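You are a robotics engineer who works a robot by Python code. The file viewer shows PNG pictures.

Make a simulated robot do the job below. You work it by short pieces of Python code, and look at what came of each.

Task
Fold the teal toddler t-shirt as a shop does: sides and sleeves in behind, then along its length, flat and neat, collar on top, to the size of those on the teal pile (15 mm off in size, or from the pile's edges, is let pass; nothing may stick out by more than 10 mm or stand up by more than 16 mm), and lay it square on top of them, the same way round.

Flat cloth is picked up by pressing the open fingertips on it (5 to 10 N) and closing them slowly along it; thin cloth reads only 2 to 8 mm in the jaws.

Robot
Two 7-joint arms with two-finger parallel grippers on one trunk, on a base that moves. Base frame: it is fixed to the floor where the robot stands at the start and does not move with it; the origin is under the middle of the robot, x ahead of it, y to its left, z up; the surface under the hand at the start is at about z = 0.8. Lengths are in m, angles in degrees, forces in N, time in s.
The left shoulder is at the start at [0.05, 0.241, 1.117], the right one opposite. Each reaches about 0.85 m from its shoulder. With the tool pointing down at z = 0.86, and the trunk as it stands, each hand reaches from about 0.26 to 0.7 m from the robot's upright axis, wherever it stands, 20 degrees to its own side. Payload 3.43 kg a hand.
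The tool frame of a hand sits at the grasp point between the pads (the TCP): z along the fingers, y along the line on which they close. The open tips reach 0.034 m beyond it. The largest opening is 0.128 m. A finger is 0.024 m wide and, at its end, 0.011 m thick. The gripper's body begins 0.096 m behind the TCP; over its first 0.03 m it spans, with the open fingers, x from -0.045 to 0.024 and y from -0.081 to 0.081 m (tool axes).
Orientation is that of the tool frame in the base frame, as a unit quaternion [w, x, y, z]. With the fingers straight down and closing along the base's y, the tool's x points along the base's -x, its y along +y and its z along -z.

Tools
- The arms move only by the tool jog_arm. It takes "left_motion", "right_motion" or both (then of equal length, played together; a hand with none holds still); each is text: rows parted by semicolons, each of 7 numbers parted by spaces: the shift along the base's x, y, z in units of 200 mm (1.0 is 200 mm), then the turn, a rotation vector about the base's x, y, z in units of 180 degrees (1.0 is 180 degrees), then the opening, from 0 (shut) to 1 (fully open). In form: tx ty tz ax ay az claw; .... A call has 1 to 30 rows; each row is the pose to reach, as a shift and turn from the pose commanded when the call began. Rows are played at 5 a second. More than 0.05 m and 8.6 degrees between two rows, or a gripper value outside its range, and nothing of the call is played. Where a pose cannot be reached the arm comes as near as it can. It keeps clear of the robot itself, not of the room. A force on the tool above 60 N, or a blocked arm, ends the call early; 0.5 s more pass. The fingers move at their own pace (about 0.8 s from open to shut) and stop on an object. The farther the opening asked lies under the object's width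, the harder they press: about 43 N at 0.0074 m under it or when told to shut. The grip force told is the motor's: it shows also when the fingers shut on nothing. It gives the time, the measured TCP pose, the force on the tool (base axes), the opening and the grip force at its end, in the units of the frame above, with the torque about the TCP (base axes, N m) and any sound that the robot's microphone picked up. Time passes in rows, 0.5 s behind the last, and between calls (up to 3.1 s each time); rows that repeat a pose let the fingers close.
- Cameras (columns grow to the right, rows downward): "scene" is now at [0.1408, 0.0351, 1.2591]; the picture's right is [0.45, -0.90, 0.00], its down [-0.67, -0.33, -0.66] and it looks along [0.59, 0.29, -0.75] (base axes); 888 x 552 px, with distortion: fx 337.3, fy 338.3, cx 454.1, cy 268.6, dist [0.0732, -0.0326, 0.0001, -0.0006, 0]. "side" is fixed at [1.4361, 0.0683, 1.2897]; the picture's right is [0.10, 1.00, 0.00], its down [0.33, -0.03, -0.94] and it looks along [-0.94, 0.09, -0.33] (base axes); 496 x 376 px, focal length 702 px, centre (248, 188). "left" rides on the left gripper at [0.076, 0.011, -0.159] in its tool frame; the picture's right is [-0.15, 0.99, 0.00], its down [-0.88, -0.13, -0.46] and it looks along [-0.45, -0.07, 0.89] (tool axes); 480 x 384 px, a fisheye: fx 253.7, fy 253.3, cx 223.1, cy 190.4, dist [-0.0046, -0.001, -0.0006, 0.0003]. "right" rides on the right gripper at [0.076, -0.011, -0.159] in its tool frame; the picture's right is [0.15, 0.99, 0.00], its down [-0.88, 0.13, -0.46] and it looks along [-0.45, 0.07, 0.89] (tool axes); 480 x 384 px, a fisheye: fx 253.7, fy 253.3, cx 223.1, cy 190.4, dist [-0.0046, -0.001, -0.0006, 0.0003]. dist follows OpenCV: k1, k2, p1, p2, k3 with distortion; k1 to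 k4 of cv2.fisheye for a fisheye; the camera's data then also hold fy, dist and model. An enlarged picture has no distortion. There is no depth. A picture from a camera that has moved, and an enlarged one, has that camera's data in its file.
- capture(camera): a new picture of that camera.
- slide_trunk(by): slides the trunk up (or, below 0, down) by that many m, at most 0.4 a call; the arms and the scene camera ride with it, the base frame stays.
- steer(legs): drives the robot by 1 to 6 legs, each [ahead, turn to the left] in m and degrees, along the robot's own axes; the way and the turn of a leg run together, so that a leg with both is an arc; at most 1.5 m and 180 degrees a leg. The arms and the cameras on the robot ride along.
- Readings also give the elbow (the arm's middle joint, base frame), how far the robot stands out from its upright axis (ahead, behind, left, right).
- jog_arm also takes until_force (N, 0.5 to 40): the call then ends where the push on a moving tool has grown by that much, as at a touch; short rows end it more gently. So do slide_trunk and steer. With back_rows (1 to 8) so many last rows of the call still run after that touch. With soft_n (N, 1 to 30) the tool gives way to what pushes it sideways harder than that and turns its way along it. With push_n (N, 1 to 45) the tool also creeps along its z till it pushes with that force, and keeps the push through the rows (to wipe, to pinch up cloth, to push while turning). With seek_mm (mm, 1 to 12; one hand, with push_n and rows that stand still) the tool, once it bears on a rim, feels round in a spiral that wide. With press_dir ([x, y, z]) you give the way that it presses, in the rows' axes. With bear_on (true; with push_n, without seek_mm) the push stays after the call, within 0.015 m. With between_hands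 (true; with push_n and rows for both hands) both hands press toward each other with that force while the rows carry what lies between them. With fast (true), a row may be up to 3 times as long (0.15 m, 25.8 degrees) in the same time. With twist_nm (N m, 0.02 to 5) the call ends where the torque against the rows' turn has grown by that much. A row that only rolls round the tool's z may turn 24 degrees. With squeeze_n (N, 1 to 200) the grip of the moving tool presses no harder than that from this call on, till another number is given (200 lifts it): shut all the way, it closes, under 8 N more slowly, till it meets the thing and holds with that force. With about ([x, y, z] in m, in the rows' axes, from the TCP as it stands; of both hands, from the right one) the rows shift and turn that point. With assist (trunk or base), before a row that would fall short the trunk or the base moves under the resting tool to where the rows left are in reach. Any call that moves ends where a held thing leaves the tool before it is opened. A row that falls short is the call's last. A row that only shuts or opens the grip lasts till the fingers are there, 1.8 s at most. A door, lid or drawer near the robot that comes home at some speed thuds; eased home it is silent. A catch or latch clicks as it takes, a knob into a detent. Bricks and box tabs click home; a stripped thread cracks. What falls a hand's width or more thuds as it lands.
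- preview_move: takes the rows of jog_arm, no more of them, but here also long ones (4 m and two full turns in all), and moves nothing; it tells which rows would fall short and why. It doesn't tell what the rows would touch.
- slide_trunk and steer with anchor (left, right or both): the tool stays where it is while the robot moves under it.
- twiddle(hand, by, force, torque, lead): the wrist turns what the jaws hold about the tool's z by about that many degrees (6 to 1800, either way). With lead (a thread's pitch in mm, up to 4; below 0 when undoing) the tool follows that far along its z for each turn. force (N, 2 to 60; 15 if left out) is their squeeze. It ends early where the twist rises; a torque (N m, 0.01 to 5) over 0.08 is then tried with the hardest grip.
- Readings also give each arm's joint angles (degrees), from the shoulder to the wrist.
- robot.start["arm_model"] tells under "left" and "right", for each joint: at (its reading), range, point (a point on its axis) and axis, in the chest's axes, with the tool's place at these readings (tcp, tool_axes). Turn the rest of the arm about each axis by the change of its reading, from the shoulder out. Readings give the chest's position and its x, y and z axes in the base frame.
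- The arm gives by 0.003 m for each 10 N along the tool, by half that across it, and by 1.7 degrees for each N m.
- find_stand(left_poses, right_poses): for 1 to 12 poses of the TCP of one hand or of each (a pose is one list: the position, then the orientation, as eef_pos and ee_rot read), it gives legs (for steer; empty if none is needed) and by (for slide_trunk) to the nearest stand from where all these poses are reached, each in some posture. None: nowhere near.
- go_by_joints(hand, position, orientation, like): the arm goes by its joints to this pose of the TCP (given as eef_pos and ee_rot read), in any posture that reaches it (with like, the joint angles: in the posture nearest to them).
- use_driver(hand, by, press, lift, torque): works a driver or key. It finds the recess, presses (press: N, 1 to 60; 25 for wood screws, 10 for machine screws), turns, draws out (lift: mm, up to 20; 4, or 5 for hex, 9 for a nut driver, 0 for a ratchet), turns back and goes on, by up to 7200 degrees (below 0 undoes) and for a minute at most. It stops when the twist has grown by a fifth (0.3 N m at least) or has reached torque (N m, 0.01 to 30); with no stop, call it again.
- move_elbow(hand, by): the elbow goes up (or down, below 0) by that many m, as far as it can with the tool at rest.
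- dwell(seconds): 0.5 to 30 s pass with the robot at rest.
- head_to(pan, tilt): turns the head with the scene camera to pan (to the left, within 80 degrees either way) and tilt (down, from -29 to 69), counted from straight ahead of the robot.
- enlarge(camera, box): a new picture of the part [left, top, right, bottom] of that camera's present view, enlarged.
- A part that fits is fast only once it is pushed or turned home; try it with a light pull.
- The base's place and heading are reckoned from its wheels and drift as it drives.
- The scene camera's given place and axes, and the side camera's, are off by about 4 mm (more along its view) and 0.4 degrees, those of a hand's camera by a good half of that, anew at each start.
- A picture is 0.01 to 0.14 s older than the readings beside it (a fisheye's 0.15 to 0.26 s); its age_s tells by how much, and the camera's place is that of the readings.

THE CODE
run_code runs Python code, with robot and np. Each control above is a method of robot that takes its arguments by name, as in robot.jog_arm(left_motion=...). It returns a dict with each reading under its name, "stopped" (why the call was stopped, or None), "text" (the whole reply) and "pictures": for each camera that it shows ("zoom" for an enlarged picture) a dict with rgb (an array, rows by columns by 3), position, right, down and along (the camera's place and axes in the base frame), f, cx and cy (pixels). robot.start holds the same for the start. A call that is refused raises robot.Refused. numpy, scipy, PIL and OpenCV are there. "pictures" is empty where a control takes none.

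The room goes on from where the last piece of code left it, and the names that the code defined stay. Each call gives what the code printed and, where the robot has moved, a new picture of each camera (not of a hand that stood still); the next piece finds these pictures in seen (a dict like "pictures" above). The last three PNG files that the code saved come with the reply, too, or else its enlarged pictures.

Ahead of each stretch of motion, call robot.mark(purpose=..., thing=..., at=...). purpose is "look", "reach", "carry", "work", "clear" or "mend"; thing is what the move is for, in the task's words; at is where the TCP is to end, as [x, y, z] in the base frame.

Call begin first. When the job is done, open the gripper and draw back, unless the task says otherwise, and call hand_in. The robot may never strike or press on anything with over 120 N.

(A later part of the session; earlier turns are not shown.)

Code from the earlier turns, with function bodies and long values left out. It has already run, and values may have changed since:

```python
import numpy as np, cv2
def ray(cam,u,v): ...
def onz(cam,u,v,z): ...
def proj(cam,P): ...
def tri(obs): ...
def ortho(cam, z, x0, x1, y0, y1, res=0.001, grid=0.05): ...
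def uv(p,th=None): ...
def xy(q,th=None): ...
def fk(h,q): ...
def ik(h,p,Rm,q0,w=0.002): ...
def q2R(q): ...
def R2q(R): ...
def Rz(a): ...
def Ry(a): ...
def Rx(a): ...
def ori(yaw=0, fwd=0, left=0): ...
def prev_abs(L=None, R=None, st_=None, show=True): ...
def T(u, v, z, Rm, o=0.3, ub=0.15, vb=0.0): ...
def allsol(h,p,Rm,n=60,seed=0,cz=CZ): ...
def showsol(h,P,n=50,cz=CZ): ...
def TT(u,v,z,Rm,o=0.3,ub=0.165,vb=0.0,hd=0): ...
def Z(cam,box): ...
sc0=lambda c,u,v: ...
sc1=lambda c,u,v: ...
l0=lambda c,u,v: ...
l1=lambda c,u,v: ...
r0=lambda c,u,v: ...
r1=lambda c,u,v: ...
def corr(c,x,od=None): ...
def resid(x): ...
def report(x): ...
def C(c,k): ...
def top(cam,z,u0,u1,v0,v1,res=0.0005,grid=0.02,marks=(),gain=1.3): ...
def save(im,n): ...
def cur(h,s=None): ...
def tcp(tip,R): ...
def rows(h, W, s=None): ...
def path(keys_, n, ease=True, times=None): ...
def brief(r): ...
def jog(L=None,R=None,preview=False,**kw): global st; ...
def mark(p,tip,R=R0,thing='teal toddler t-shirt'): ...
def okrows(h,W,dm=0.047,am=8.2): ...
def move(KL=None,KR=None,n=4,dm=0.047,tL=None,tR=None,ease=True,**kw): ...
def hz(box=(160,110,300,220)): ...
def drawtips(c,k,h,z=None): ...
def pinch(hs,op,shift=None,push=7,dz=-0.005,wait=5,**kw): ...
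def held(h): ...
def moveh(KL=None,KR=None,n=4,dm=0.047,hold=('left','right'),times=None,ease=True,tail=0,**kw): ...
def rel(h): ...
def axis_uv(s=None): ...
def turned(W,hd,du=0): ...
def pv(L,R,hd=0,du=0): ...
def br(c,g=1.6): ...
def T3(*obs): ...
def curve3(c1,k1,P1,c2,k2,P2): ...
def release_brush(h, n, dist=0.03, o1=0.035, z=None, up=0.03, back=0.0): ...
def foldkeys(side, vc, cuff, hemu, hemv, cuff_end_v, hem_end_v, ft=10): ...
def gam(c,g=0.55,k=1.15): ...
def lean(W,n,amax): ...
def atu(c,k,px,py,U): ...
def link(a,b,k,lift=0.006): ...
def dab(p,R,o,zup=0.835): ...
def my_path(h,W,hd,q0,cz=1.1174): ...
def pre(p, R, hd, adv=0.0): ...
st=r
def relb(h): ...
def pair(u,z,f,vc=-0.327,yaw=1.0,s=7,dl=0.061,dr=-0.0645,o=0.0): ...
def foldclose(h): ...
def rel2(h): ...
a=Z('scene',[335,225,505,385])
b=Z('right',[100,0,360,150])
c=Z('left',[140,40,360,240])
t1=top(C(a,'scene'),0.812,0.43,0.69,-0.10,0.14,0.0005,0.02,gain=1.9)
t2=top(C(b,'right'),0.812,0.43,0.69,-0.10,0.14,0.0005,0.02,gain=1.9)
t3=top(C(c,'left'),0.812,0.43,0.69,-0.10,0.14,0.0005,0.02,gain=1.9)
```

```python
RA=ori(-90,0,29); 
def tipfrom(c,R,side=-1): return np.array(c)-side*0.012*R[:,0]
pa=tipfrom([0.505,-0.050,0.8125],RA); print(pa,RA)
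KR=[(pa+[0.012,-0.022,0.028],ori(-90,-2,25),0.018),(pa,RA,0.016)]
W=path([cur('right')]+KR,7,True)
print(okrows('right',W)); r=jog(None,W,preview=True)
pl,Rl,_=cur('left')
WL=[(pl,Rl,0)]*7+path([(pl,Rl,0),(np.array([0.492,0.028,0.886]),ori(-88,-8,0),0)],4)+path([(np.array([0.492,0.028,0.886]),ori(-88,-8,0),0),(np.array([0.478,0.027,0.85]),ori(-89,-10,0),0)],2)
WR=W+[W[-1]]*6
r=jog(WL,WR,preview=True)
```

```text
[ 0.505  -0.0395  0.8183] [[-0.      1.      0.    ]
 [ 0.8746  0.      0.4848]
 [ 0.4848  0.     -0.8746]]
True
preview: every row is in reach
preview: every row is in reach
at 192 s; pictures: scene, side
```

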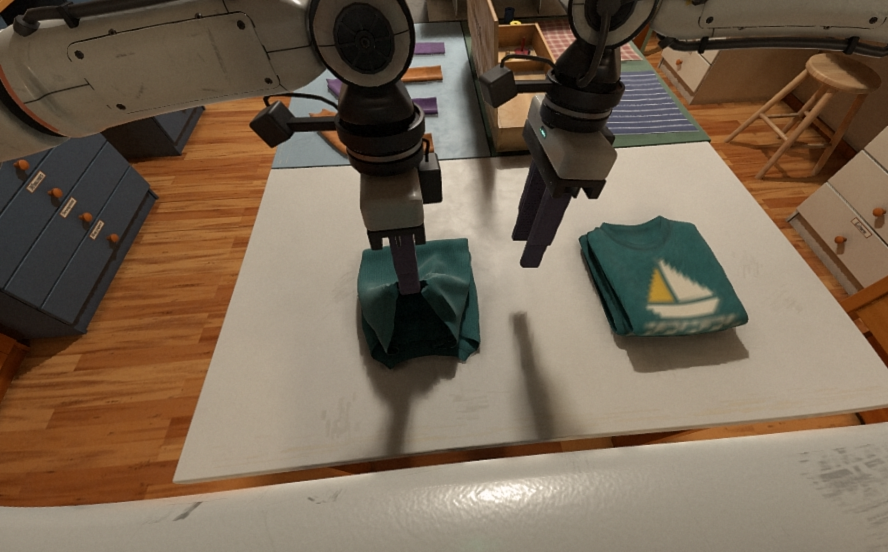

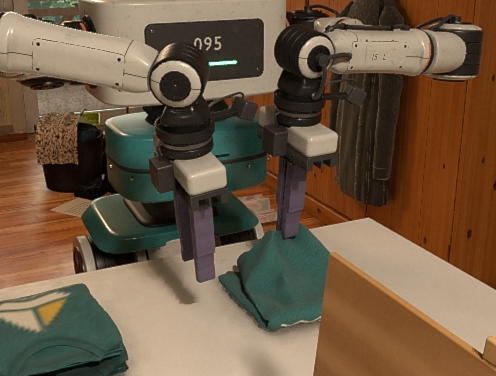

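```python
mark('mend',pa,RA)
r=jog(None,W)
p,R,o=cur('right')
q=tipfrom([0.505,-0.050,0.807],RA)
r=jog(None,[(q,RA,0.016)]*4,push_n=6,press_dir=[0,0,-1],bear_on=True)
a=Z('scene',[335,225,505,385]); b=Z('side',[200,205,350,345]); c=Z('right',[120,40,340,220])
save(gam(a,0.55,1.2),'a'); save(gam(b,0.7,1.1),'b'); save(gam(c,0.6,1.1),'c')
```

```text
t 193.7 stopped: None
  left tip [0.5402 0.0321 0.8837] z [-0.14  0.   -0.99] open 0.0030 grip 7.9 F [-1.1  0.6  0.7] [ 92  19 -86 102 100 -95  -2]
  right tip [ 0.5053 -0.0392  0.8186] z [-0.    0.49 -0.87] open 0.0150 grip 0.1 F [ 0.5 -0.9 -0.6] [  99   47 -113  130  -91   44  -11]
   right joints allow a turn about the tool's z of: [180.0, -160.0]
   robot x, y, heading: [0.1628, 0.0625, 19.6]
   chest position: [0.1628, 0.0623, 1.1167]
t 194.8 stopped: None
  left tip [0.54   0.0321 0.8836] z [-0.14  0.   -0.99] open 0.0030 grip 7.5 F [-1.2  0.6  0.6] [ 92  19 -86 102 100 -95  -2]
  right tip [ 0.5054 -0.0388  0.8099] z [ 0.    0.49 -0.87] open 0.0150 grip 0.5 F [ 0.3 -1.3  5.9] [  98   47 -114  129  -93   44  -10]
   right joints allow a turn about the tool's z of: [180.0, -160.0]
   robot x, y, heading: [0.1628, 0.0625, 19.6]
   chest position: [0.1625, 0.0623, 1.1168]
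at 195 s; pictures: scene, right, side, a.png, b.png, c.png
```

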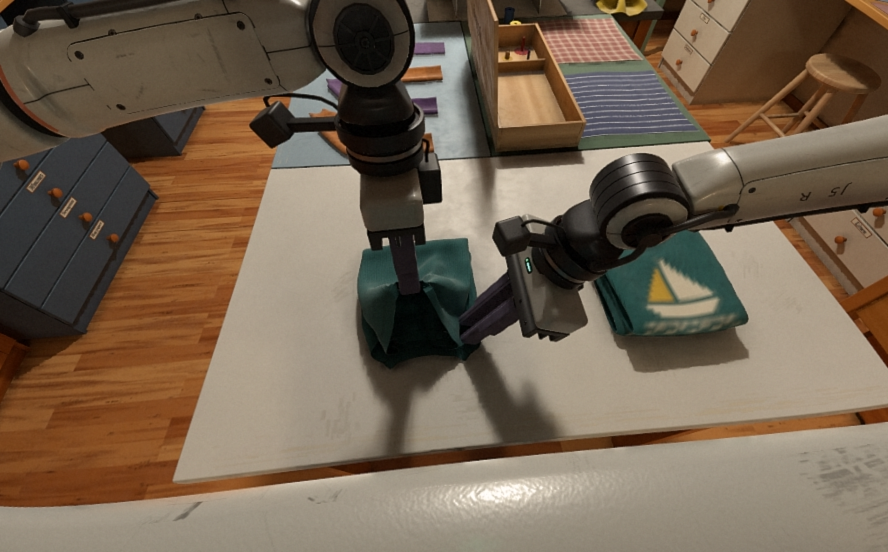

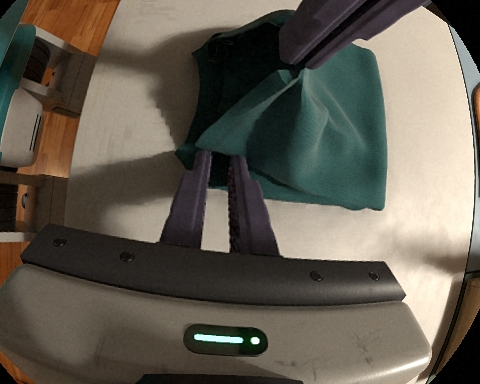

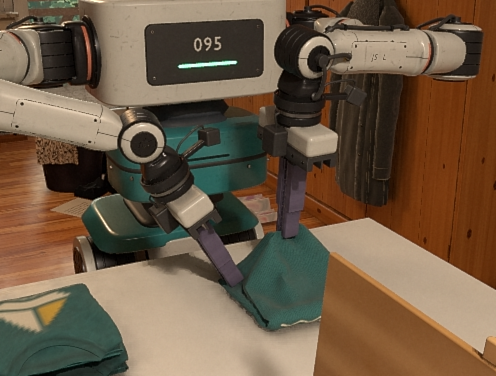

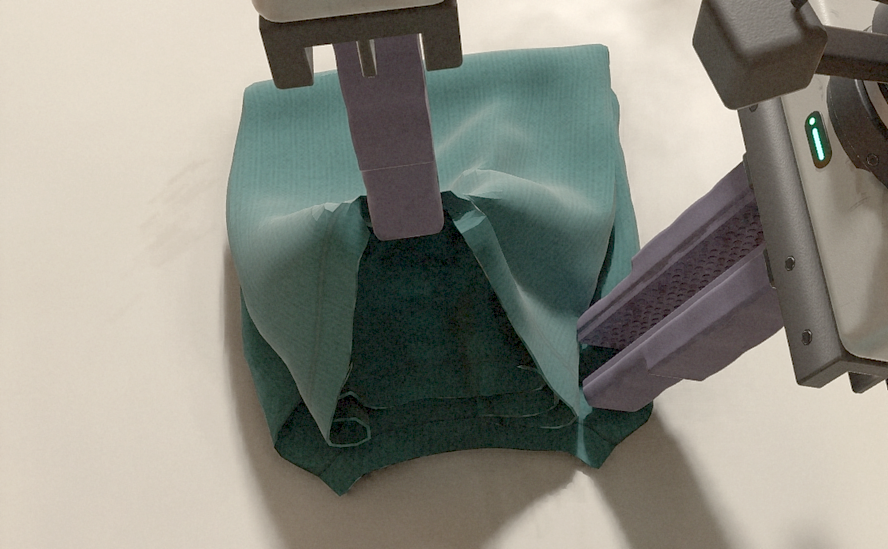

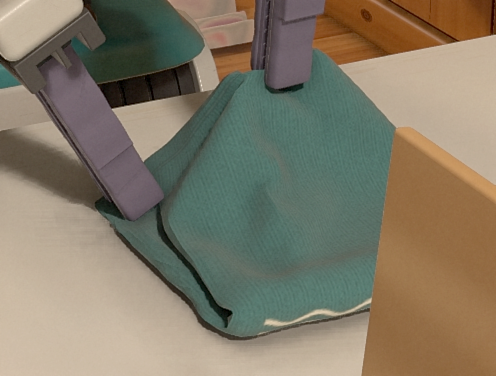

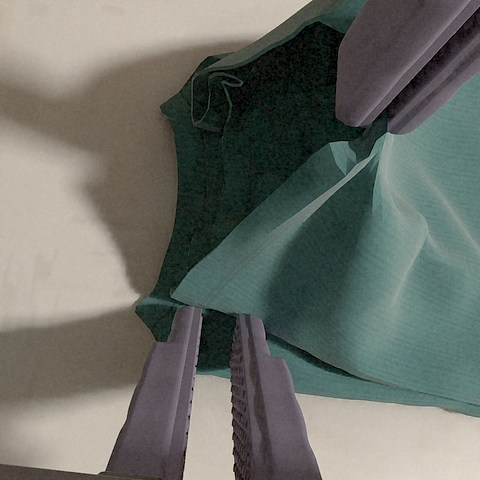

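```python
tg=(np.array([0.494,0.031,0.888]),ori(-89,-8,0),0)
mark('work',tg[0],tg[1])
r=moveh([(np.array([0.518,0.032,0.891]),ori(-87.5,-8,0),0),tg],None,n=6,hold=('left',))
a=Z('scene',[335,235,505,395]); b=Z('side',[200,205,350,345]); c=Z('right',[120,20,400,240])
save(gam(a,0.55,1.2),'a'); save(gam(b,0.7,1.1),'b'); save(gam(c,0.6,1.1),'c')
```

```text
rows 6
t 196.4 stopped: None
  left tip [0.4943 0.0314 0.8877] z [-0.13 -0.   -0.99] open 0.0030 grip 7.5 F [0.3 0.8 1. ] [ 92  20 -85 112 102 -94   4]
  right tip [ 0.5054 -0.0388  0.8099] z [ 0.    0.49 -0.87] open 0.0150 grip 0.5 F [ 0.3 -1.2  5.3] [  98   47 -114  129  -93   44  -10]
   left joints allow a turn about the tool's z of: [170.0, -210.0]
   robot x, y, heading: [0.1628, 0.0625, 19.6]
   chest position: [0.1625, 0.0622, 1.1167]
at 197 s; pictures: scene, left, side, a.png, b.png, c.png
```

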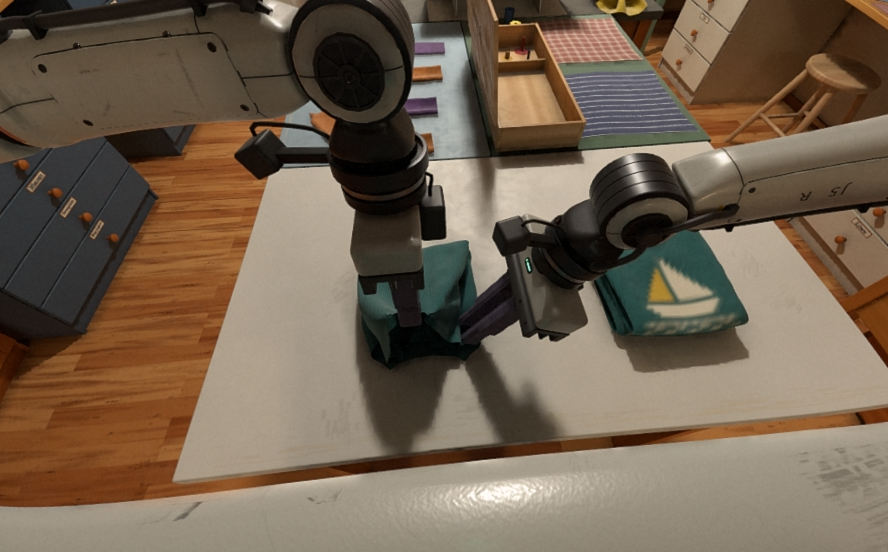

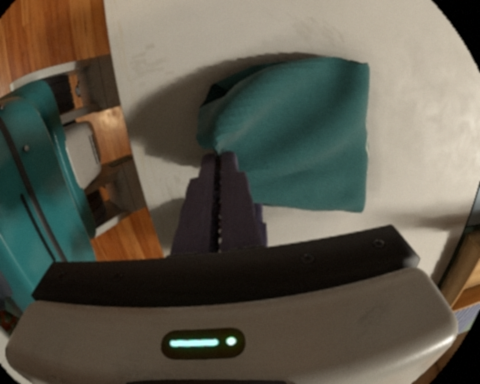

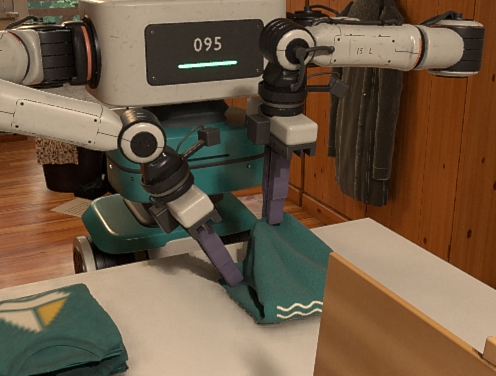

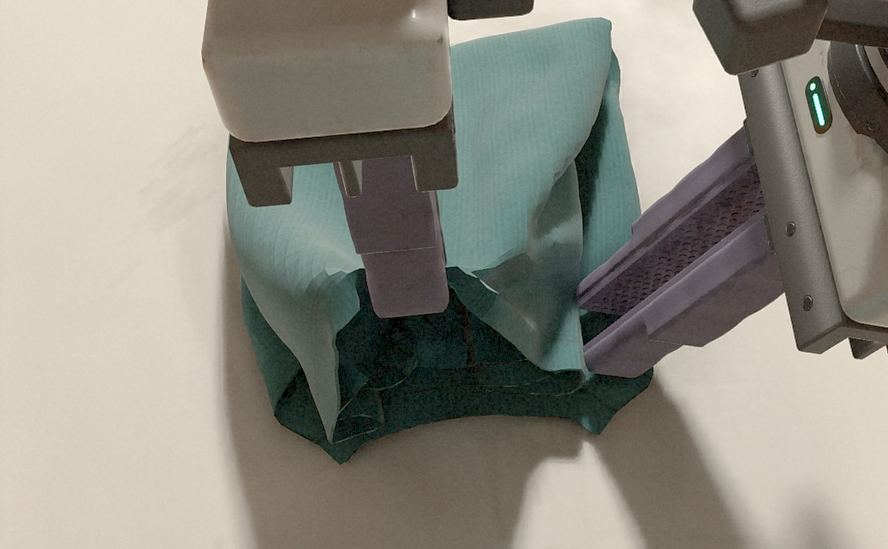

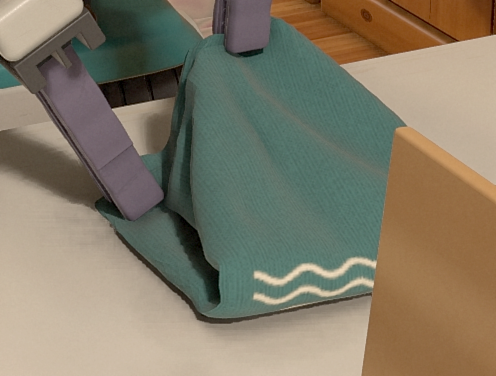

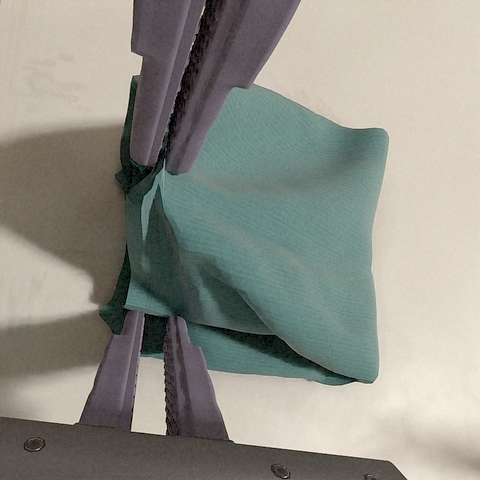

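```python
pr,Rr_,_=cur('right')
KR=[(pr+[0,-0.008,0.014],RA,0.018),(np.array([0.515,-0.085,0.855]),ori(-90,-2,22),0.03)]
tg=(np.array([0.507,0.030,0.912]),ori(-89,-8,0),0)
pl,Rl,_=cur('left')
KL=[(pl+[0.001,0,0.003],Rl,0),tg]
mark('work',tg[0],tg[1])
r=moveh(KL,KR,n=5,hold=('left',),times=[0,0.35,1])
a=Z('scene',[335,235,505,395]); b=Z('side',[200,195,350,335]); c=Z('right',[80,0,400,220])
save(gam(a,0.55,1.2),'a'); save(gam(b,0.7,1.1),'b'); save(gam(c,0.6,1.1),'c')
```

```text
rows 5
t 198.5 stopped: None
  left tip [0.507  0.0294 0.9123] z [-0.15  0.   -0.99] open 0.0030 grip 7.8 F [-0.7  2.2 -0.1] [ 94  19 -83 108 105 -97   1]
  right tip [ 0.5141 -0.0858  0.8513] z [-0.03  0.37 -0.93] open 0.0312 grip 0.1 F [-0.1  0.5 -0.1] [ 105   50 -110  128  -79   57  -17]
   left joints allow a turn about the tool's z of: [170.0, -210.0]
   right joints allow a turn about the tool's z of: [210.0, -150.0]
   robot x, y, heading: [0.1628, 0.0625, 19.6]
   chest position: [0.1629, 0.0623, 1.1167]
at 199 s; pictures: scene, right, left, side, a.png, b.png, c.png
```

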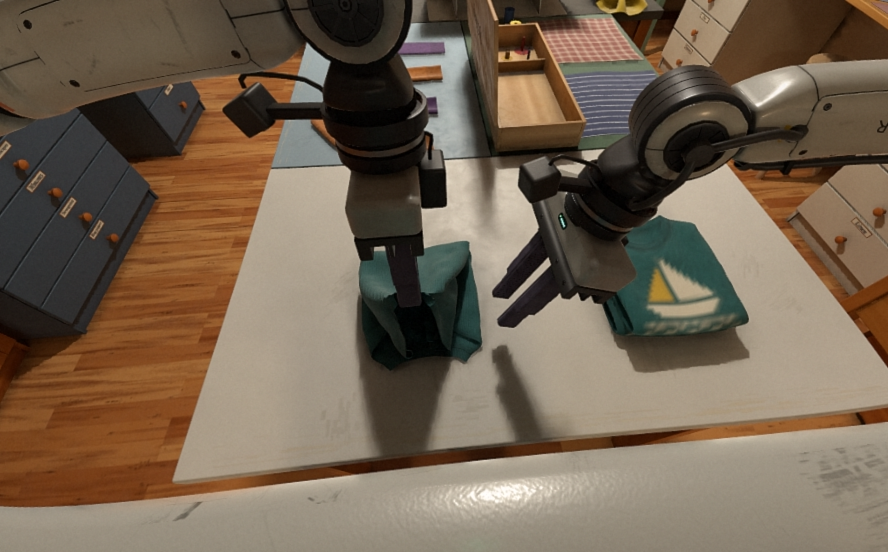

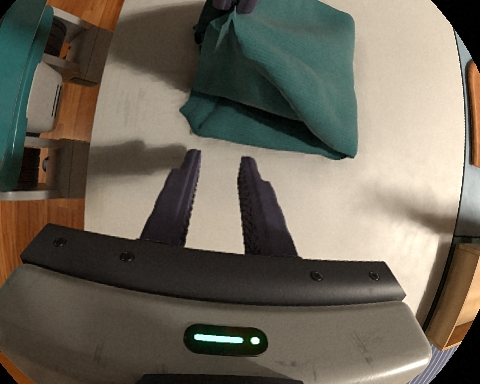

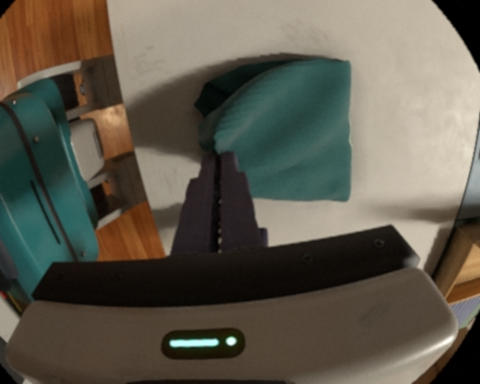

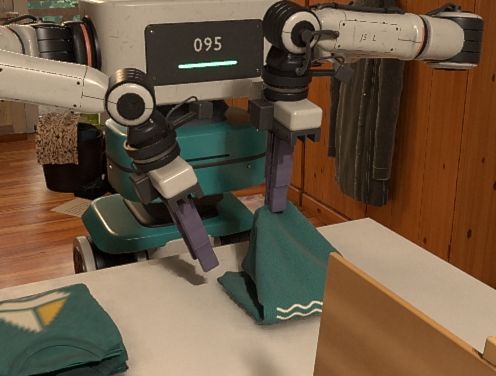

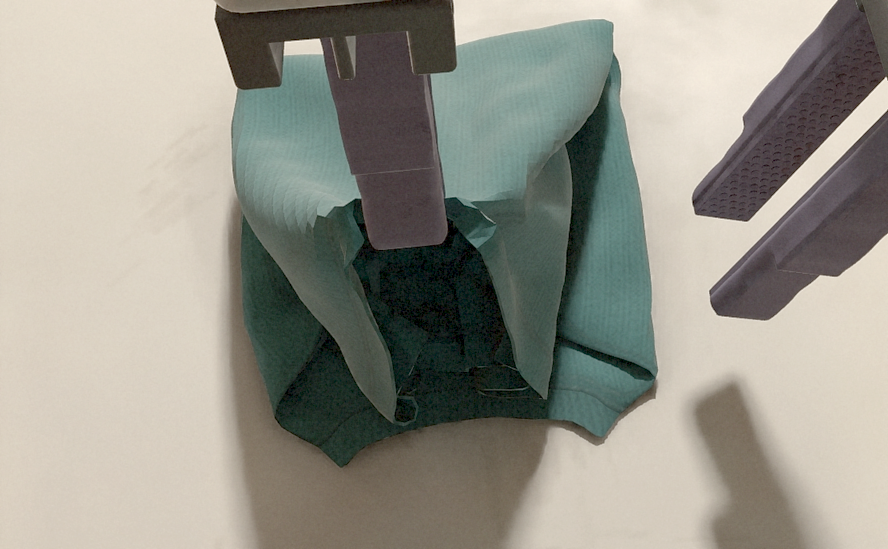

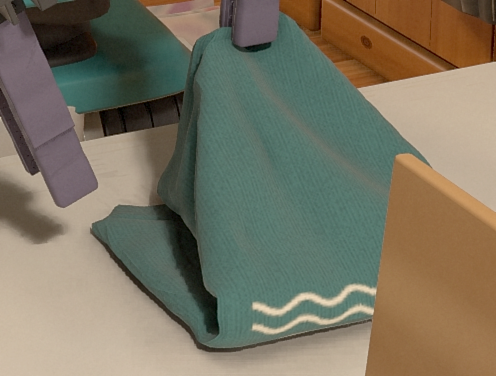

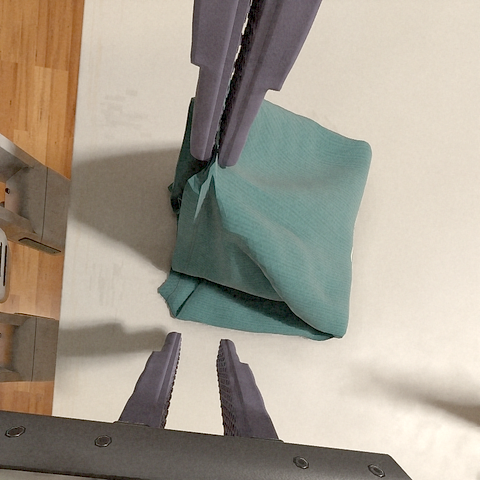

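```python
b=Z('side',[240,280,330,340]); save(gam(b,0.7,1.1),'b')
c=Z('right',[170,0,380,170]); l=Z('left',[180,40,370,220])
t1=top(C(a,'scene'),0.812,0.43,0.69,-0.10,0.14,0.0005,0.02,gain=1.9)
t2=top(C(c,'right'),0.812,0.43,0.69,-0.10,0.14,0.0005,0.02,gain=1.9)
t3=top(C(l,'left'),0.812,0.43,0.69,-0.10,0.14,0.0005,0.02,gain=1.9)
save(np.hstack([t1,t2,t3]),'a')
```

```text
at 199 s; pictures: b.png, a.png
```

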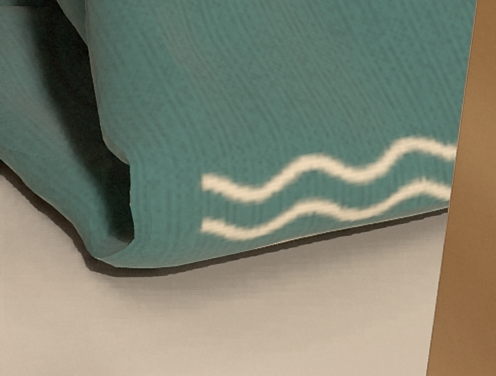

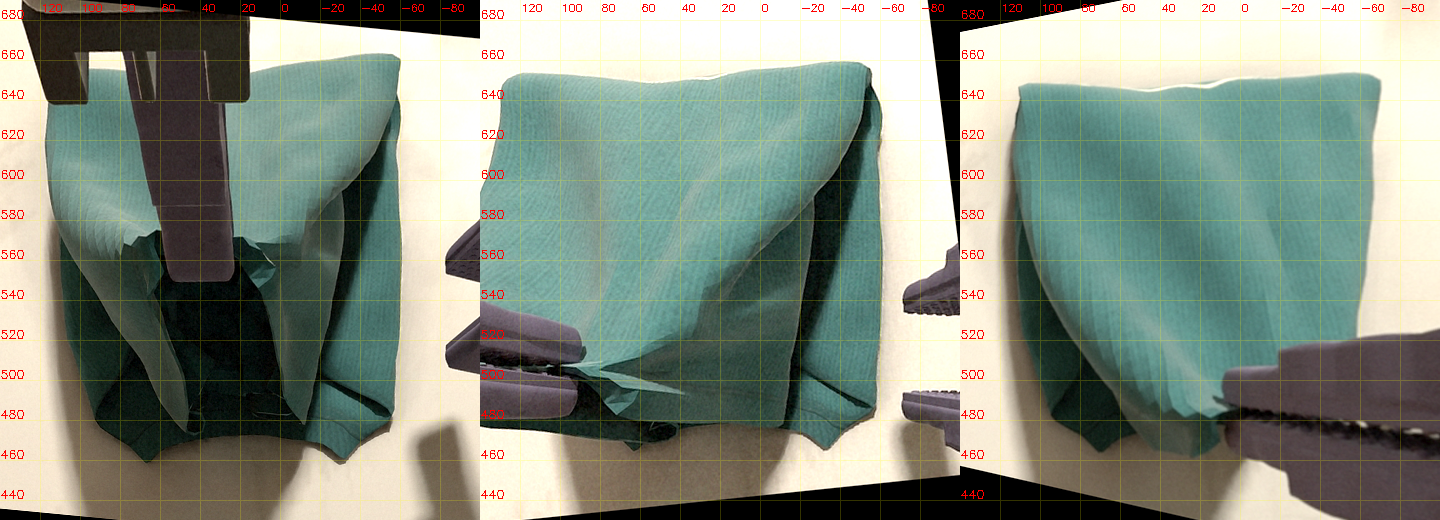

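```python
pa=tipfrom([0.522,-0.052,0.8115],RA)
mark('work',pa,RA)
r=moveh(None,[(pa+[0,-0.008,0.012],ori(-90,0,27),0.02),(pa,RA,0.016)],n=4,hold=())
q=tipfrom([0.522,-0.052,0.806],RA)
r=jog(None,[(q,RA,0.016)]*3,push_n=6,press_dir=[0,0,-1],bear_on=True)
tg=(np.array([0.470,0.029,0.906]),ori(-89,-8,0),0)
mark('work',tg[0],tg[1])
r=moveh([(np.array([0.489,0.029,0.912]),ori(-89,-8,0),0),tg],None,n=5,hold=('left',))
a=Z('scene',[335,245,505,405]); b=Z('side',[200,195,350,335]); c=Z('right',[80,20,400,240])
save(gam(a,0.55,1.2),'a'); save(gam(b,0.7,1.1),'b'); save(gam(c,0.6,1.1),'c')
```

```text
rows 4
t 200.1 stopped: None
  left tip [0.5069 0.0295 0.9121] z [-0.15  0.   -0.99] open 0.0030 grip 8.2 F [ 0.3  1.6 -0.2] [ 94  19 -83 108 105 -97   1]
  right tip [ 0.5222 -0.0418  0.8168] z [-0.    0.49 -0.87] open 0.0150 grip 0.1 F [ 1.  -0.6  0.9] [  98   47 -113  126  -88   45  -15]
   right joints allow a turn about the tool's z of: [200.0, -150.0]
   robot x, y, heading: [0.1628, 0.0625, 19.6]
   chest position: [0.1628, 0.0623, 1.1176]
t 201.1 stopped: None
  left tip [0.5067 0.0294 0.9122] z [-0.15  0.   -0.99] open 0.0030 grip 8.2 F [ 0.3  1.7 -0.2] [ 94  19 -83 108 105 -97   1]
  right tip [ 0.5226 -0.0407  0.8093] z [ 0.    0.48 -0.87] open 0.0150 grip 0.0 F [-1.1 -2.2  6.5] [  97   46 -113  126  -90   44  -14]
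   right joints allow a turn about the tool's z of: [180.0, -150.0]
   robot x, y, heading: [0.1628, 0.0625, 19.6]
   chest position: [0.1625, 0.0622, 1.1178]
rows 5
t 202.7 stopped: None
  left tip [0.4699 0.0293 0.906 ] z [-0.14 -0.   -0.99] open 0.0030 grip 8.7 F [1.2 0.5 0. ] [ 94  19 -83 116 105 -95   9]
  right tip [ 0.5226 -0.0407  0.8094] z [ 0.    0.48 -0.87] open 0.0150 grip 0.1 F [-0.6 -2.   5.3] [  97   46 -113  126  -90   44  -14]
   left joints allow a turn about the tool's z of: [180.0, -200.0]
   robot x, y, heading: [0.1628, 0.0625, 19.6]
   chest position: [0.1626, 0.0622, 1.1176]
at 204 s; pictures: scene, right, left, side, a.png, b.png, c.png
```

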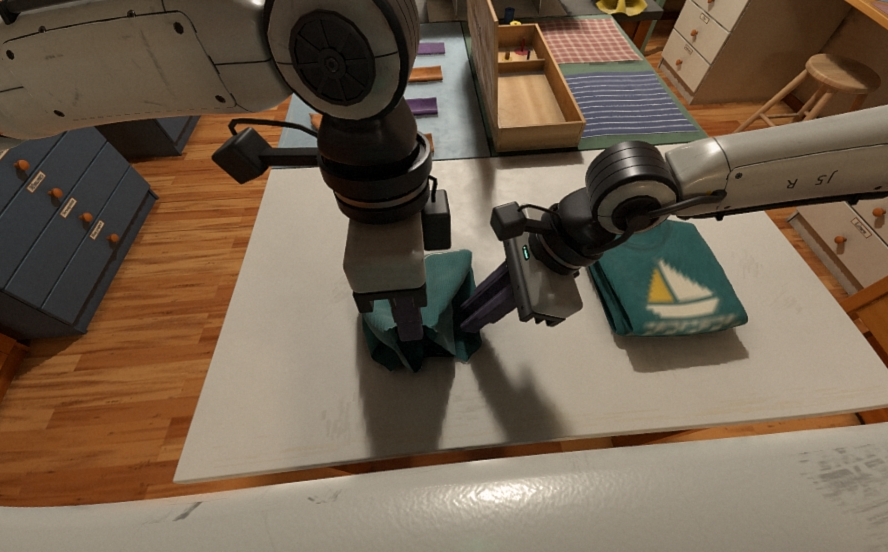

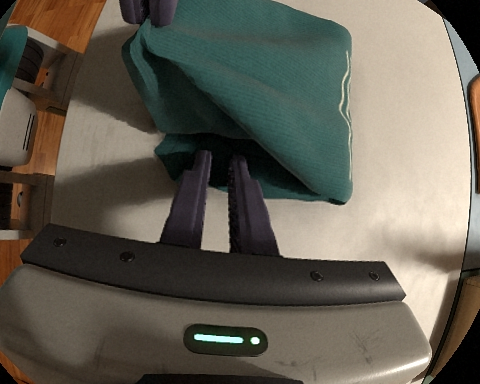

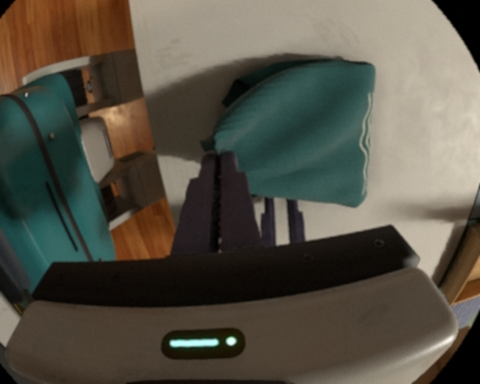

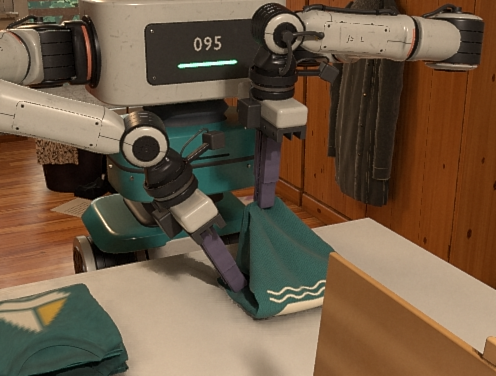

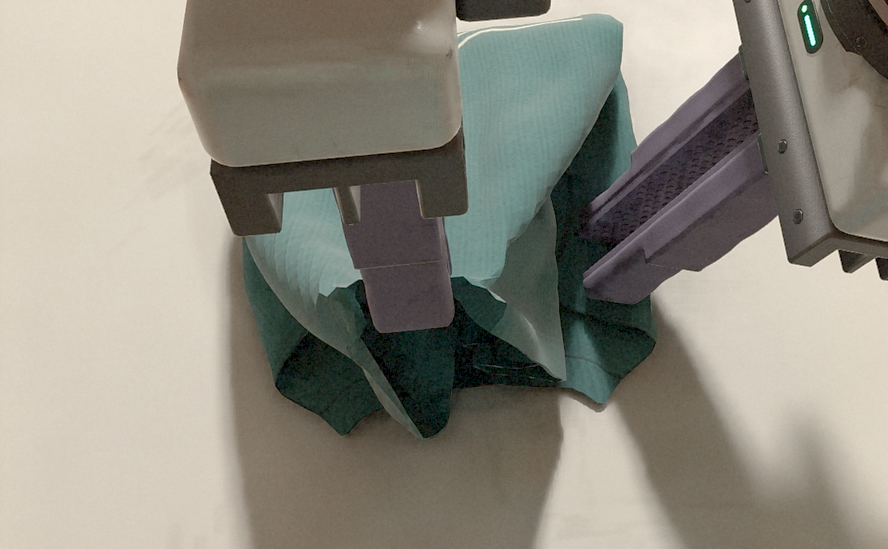

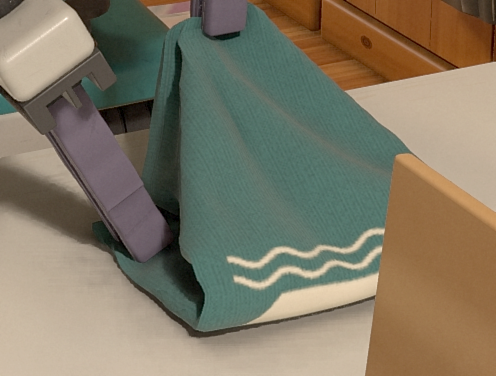

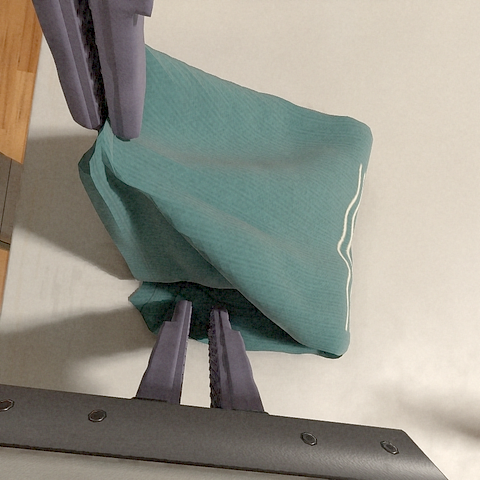

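```python
tg=(np.array([0.447,0.028,0.824]),ori(-89,-12,0),0)
KL=[(np.array([0.457,0.029,0.875]),ori(-89,-9,0),0),(np.array([0.449,0.0285,0.845]),ori(-89,-11,0),0),tg]
W=path([held('left')]+KL,8,True); jog(W,None,preview=True)
mark('work',tg[0],tg[1])
r=jog(W,None)
a=Z('scene',[335,255,505,415]); b=Z('side',[200,215,350,345]); c=Z('right',[70,20,390,240])
save(gam(a,0.55,1.2),'a'); save(gam(b,0.7,1.1),'b'); save(gam(c,0.6,1.1),'c')
```

```text
preview: every row is in reach
t 205.8 stopped: None
  left tip [0.4469 0.0281 0.8245] z [-0.2   0.   -0.98] open 0.0030 grip 7.4 F [1.6 2.4 0.7] [ 86  19 -91 117  97 -88   9]
  right tip [ 0.5225 -0.0407  0.8093] z [ 0.01  0.48 -0.88] open 0.0150 grip 0.0 F [-0.7 -2.1  4.9] [  97   46 -113  126  -90   44  -14]
   left joints allow a turn about the tool's z of: [180.0, -210.0]
   robot x, y, heading: [0.1628, 0.0625, 19.6]
   chest position: [0.1626, 0.0622, 1.1167]
at 207 s; pictures: scene, left, side, a.png, b.png, c.png
```

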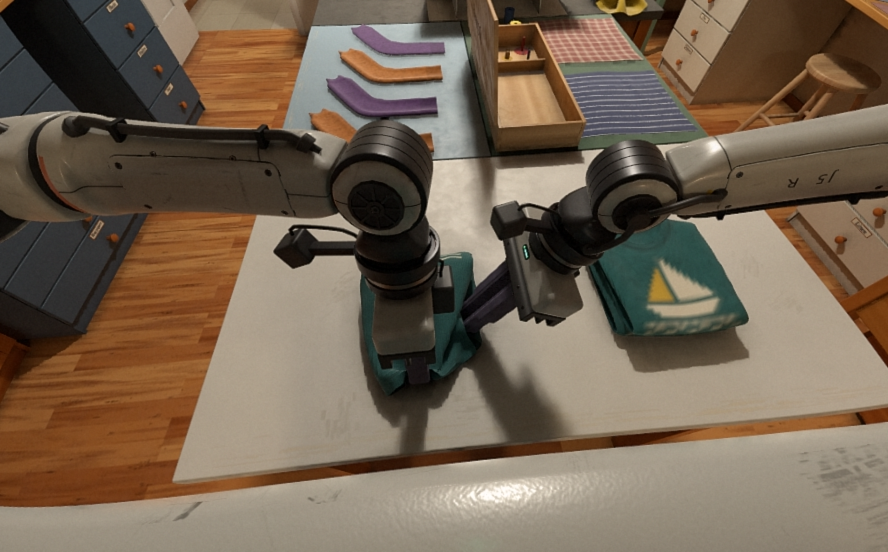

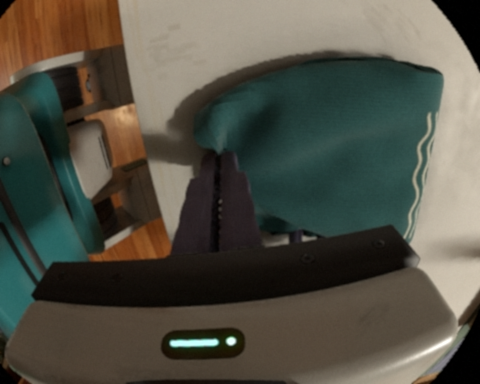

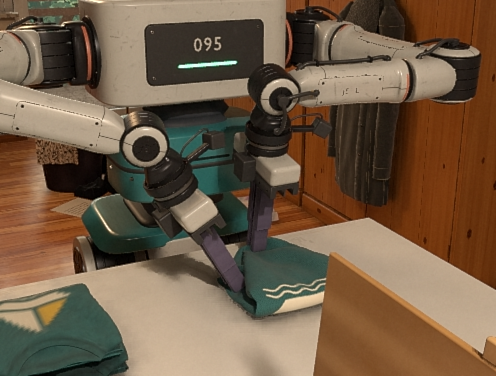

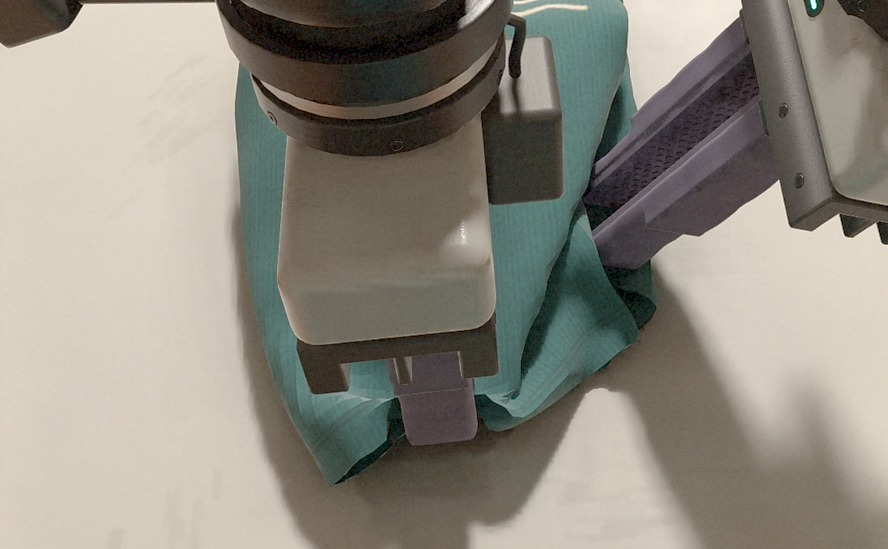

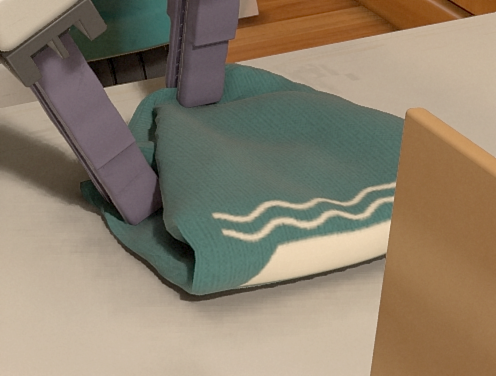

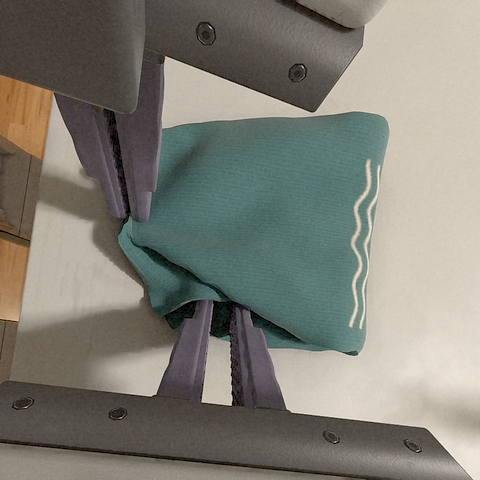

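```python
pl,Rl,_=cur('left'); pr,Rr_,_=cur('right')
eL=(np.array([0.612,0.092,0.875]),ori(-88,-9,-7),0.042); eR=(np.array([0.617,-0.034,0.875]),ori(-88,-9,7),0.042)
WL=[(pl+[-0.003,0,-0.002],Rl,0.016),(pl+[-0.007,0,-0.002],Rl,0.026),(pl+[-0.008,0,0.004],Rl,0.028),(pl+[-0.007,0,0.018],Rl,0.028),(pl+[-0.002,0.002,0.038],Rl,0.028)]
WR=[(pr,Rr_,0.016)]*3+[(pr+[0,-0.006,0.008],Rr_,0.016),(pr+[0,-0.016,0.026],Rr_,0.016)]
WL+=path([WL[-1],(np.array([0.50,0.06,0.885]),ori(-89,-10,-3),0.034),eL],7,False)
WR+=path([WR[-1],(np.array([0.555,-0.06,0.868]),ori(-89,-4,20),0.03),eR],7,False)
WL+=[WL[-1]]; WR+=[WR[-1]]
print(okrows('left',WL),okrows('right',WR)); t=jog(WL,WR,preview=True)
if 'every row' in t['text']:
    mark('clear',eL[0],eL[1]); r=jog(WL,WR)
    a=Z('scene',[335,245,505,415]); b=Z('side',[200,215,350,345]); c=Z('left',[20,70,300,300])
    save(gam(a,0.55,1.2),'a'); save(gam(b,0.7,1.1),'b'); save(gam(c,0.6,1.1),'c')
```

```text
True True
preview: every row is in reach
t 209.6 stopped: None
  left tip [0.6119 0.0912 0.8743] z [-0.16 -0.12 -0.98] open 0.0417 grip 0.0 F [ 1.1 -0.3  0.5] [ 88  30 -84  94 100 -93 -24]
  right tip [ 0.6158 -0.0344  0.8724] z [-0.16  0.12 -0.98] open 0.0420 grip 0.0 F [-0.6 -1.   0.1] [ 105   20 -107   87  -63   77  -30]
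   left joints allow a turn about the tool's z of: [150.0, -200.0]
   right joints allow a turn about the tool's z of: [220.0, -140.0]
   robot x, y, heading: [0.1628, 0.0625, 19.6]
   chest position: [0.1627, 0.0622, 1.117]
at 210 s; pictures: scene, right, left, side, a.png, b.png, c.png
```

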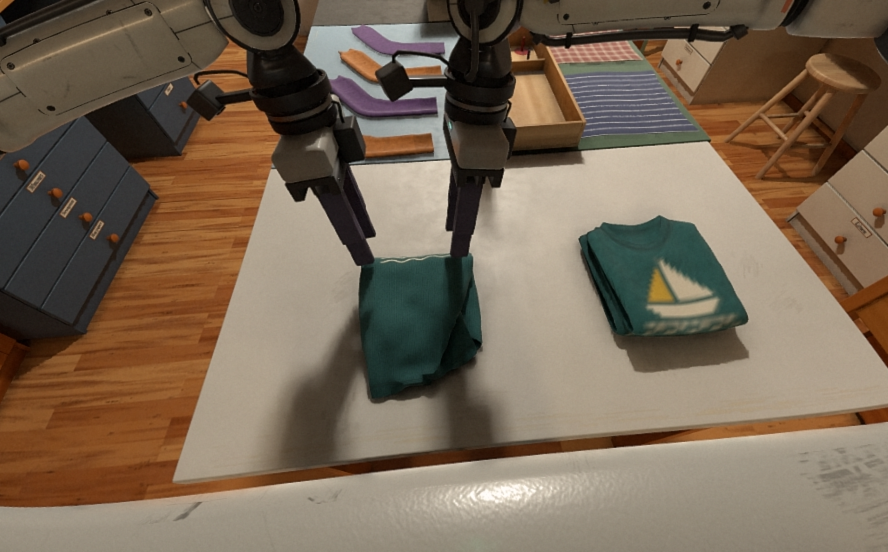

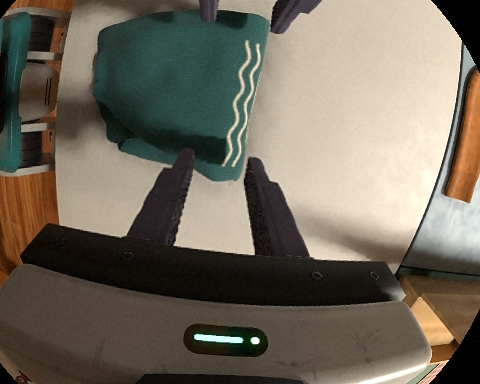

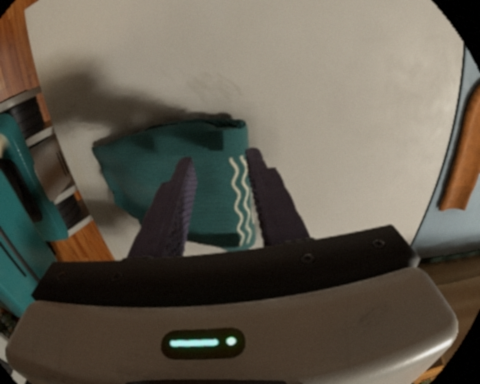

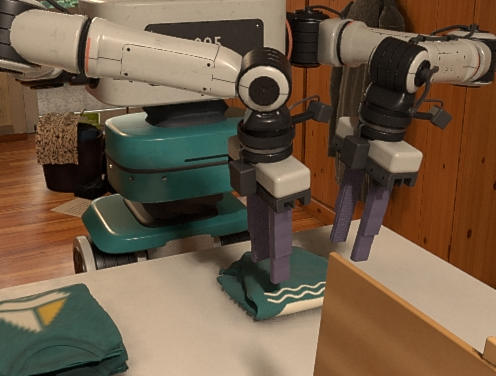

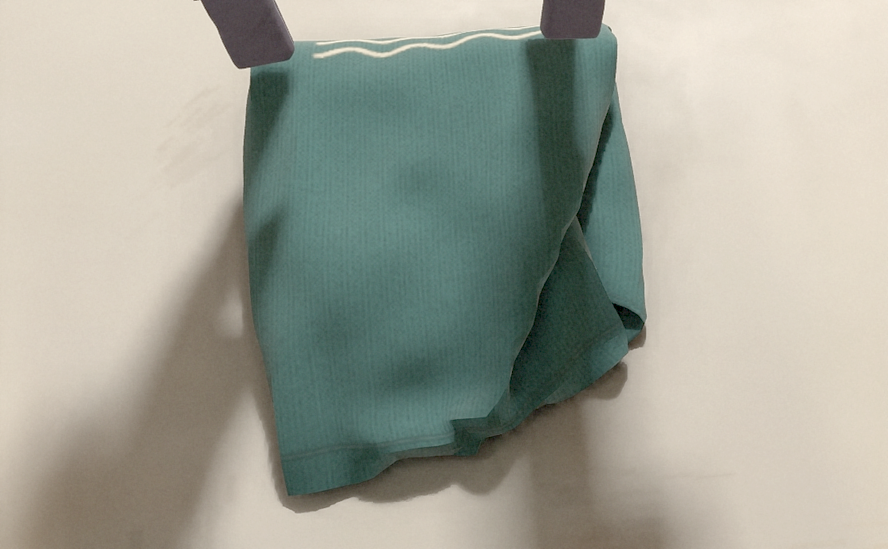

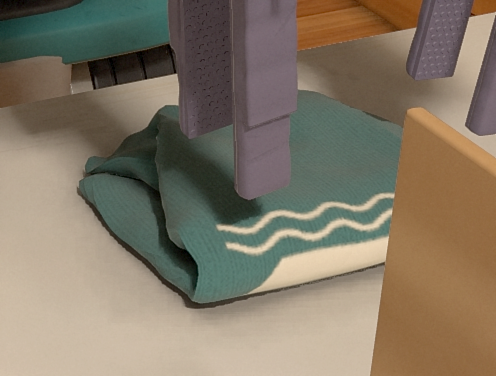

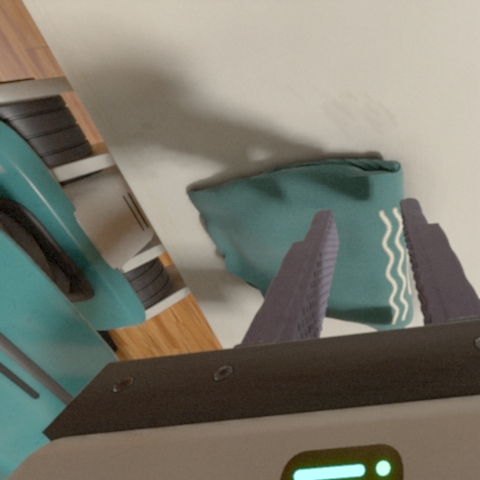

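```python
c=Z('right',[80,0,290,195]); l=Z('left',[80,95,290,265]); b=Z('side',[205,240,335,335])
t1=top(C(a,'scene'),0.822,0.39,0.67,-0.10,0.14,0.0005,0.02,gain=1.9)
t2=top(C(c,'right'),0.822,0.39,0.67,-0.10,0.14,0.0005,0.02,gain=1.9)
t3=top(C(l,'left'),0.822,0.39,0.67,-0.10,0.14,0.0005,0.02,gain=1.9)
save(np.hstack([t1,t2,t3]),'a'); save(gam(b,0.7,1.1),'b'); save(gam(c,0.6,1.15),'c')
```

```text
at 210 s; pictures: a.png, b.png, c.png
```

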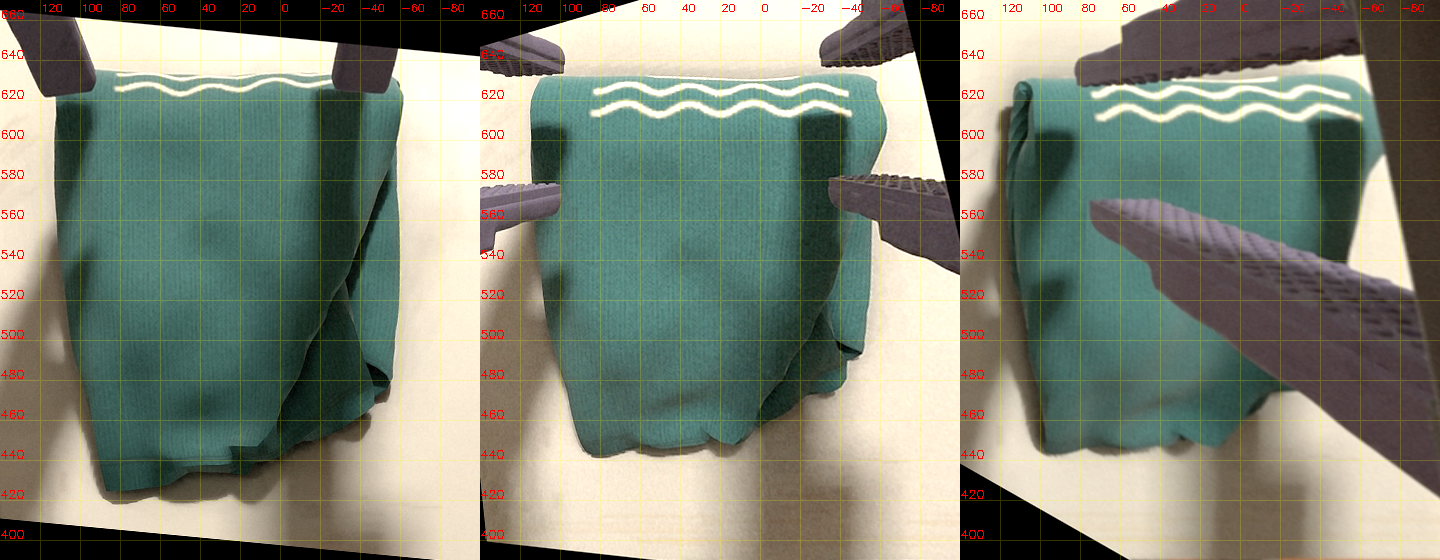

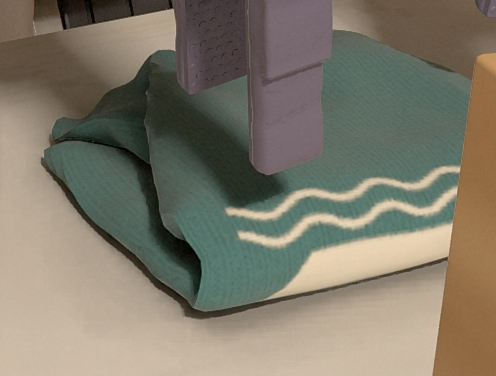

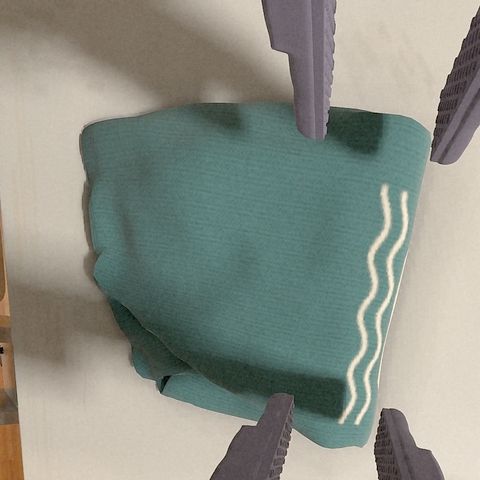

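```python
gL=(np.array([0.619,0.0885,0.816]),ori(-90,-9,-7),0.042); gR=(np.array([0.619,-0.037,0.816]),ori(-90,-9,7),0.042)
mark('reach',gL[0],gL[1])
r=moveh([(gL[0]+[0,0,0.022],gL[1],0.042),gL],[(gR[0]+[0,0,0.022],gR[1],0.042),gR],n=6,hold=())
W=lambda g:[(g[0]+[0,0,-0.005],g[1],0.042)]*5
r=jog(W(gL),W(gR),push_n=7,press_dir=[0,0,-1])
a=Z('scene',[335,235,505,405]); b=Z('side',[215,250,335,340]); c,d=hz((150,100,310,220))
save(gam(a,0.55,1.2),'a'); save(gam(b,0.7,1.1),'b'); save(np.hstack([gam(c,0.6,1.1),gam(d,0.6,1.1)]),'c')
```

```text
rows 6
t 211.1 stopped: None
  left tip [0.6193 0.0888 0.8163] z [-0.16 -0.12 -0.98] open 0.0417 grip 0.1 F [0.2 0.8 1. ] [ 82  29 -86  91  95 -88 -27]
  right tip [ 0.6196 -0.037   0.8157] z [-0.15  0.13 -0.98] open 0.0420 grip 0.1 F [-0.6 -1.5 -0.8] [ 100   20 -110   87  -68   71  -28]
   left joints allow a turn about the tool's z of: [140.0, -200.0]
   right joints allow a turn about the tool's z of: [220.0, -140.0]
   robot x, y, heading: [0.1628, 0.0625, 19.6]
   chest position: [0.1628, 0.0623, 1.117]
t 212.3 stopped: None
  left tip [0.6191 0.0882 0.8063] z [-0.15 -0.12 -0.98] open 0.0417 grip 0.1 F [0.9 1.3 4.7] [ 81  29 -86  91  94 -88 -28]
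  right tip [ 0.6189 -0.0367  0.8063] z [-0.15  0.12 -0.98] open 0.0420 grip 0.1 F [-1.2 -0.5  7.6] [  99   19 -111   87  -69   71  -28]
   left joints allow a turn about the tool's z of: [140.0, -200.0]
   right joints allow a turn about the tool's z of: [220.0, -140.0]
   robot x, y, heading: [0.1628, 0.0625, 19.6]
   chest position: [0.162, 0.0619, 1.1171]
at 213 s; pictures: scene, right, left, side, a.png, b.png, c.png
```

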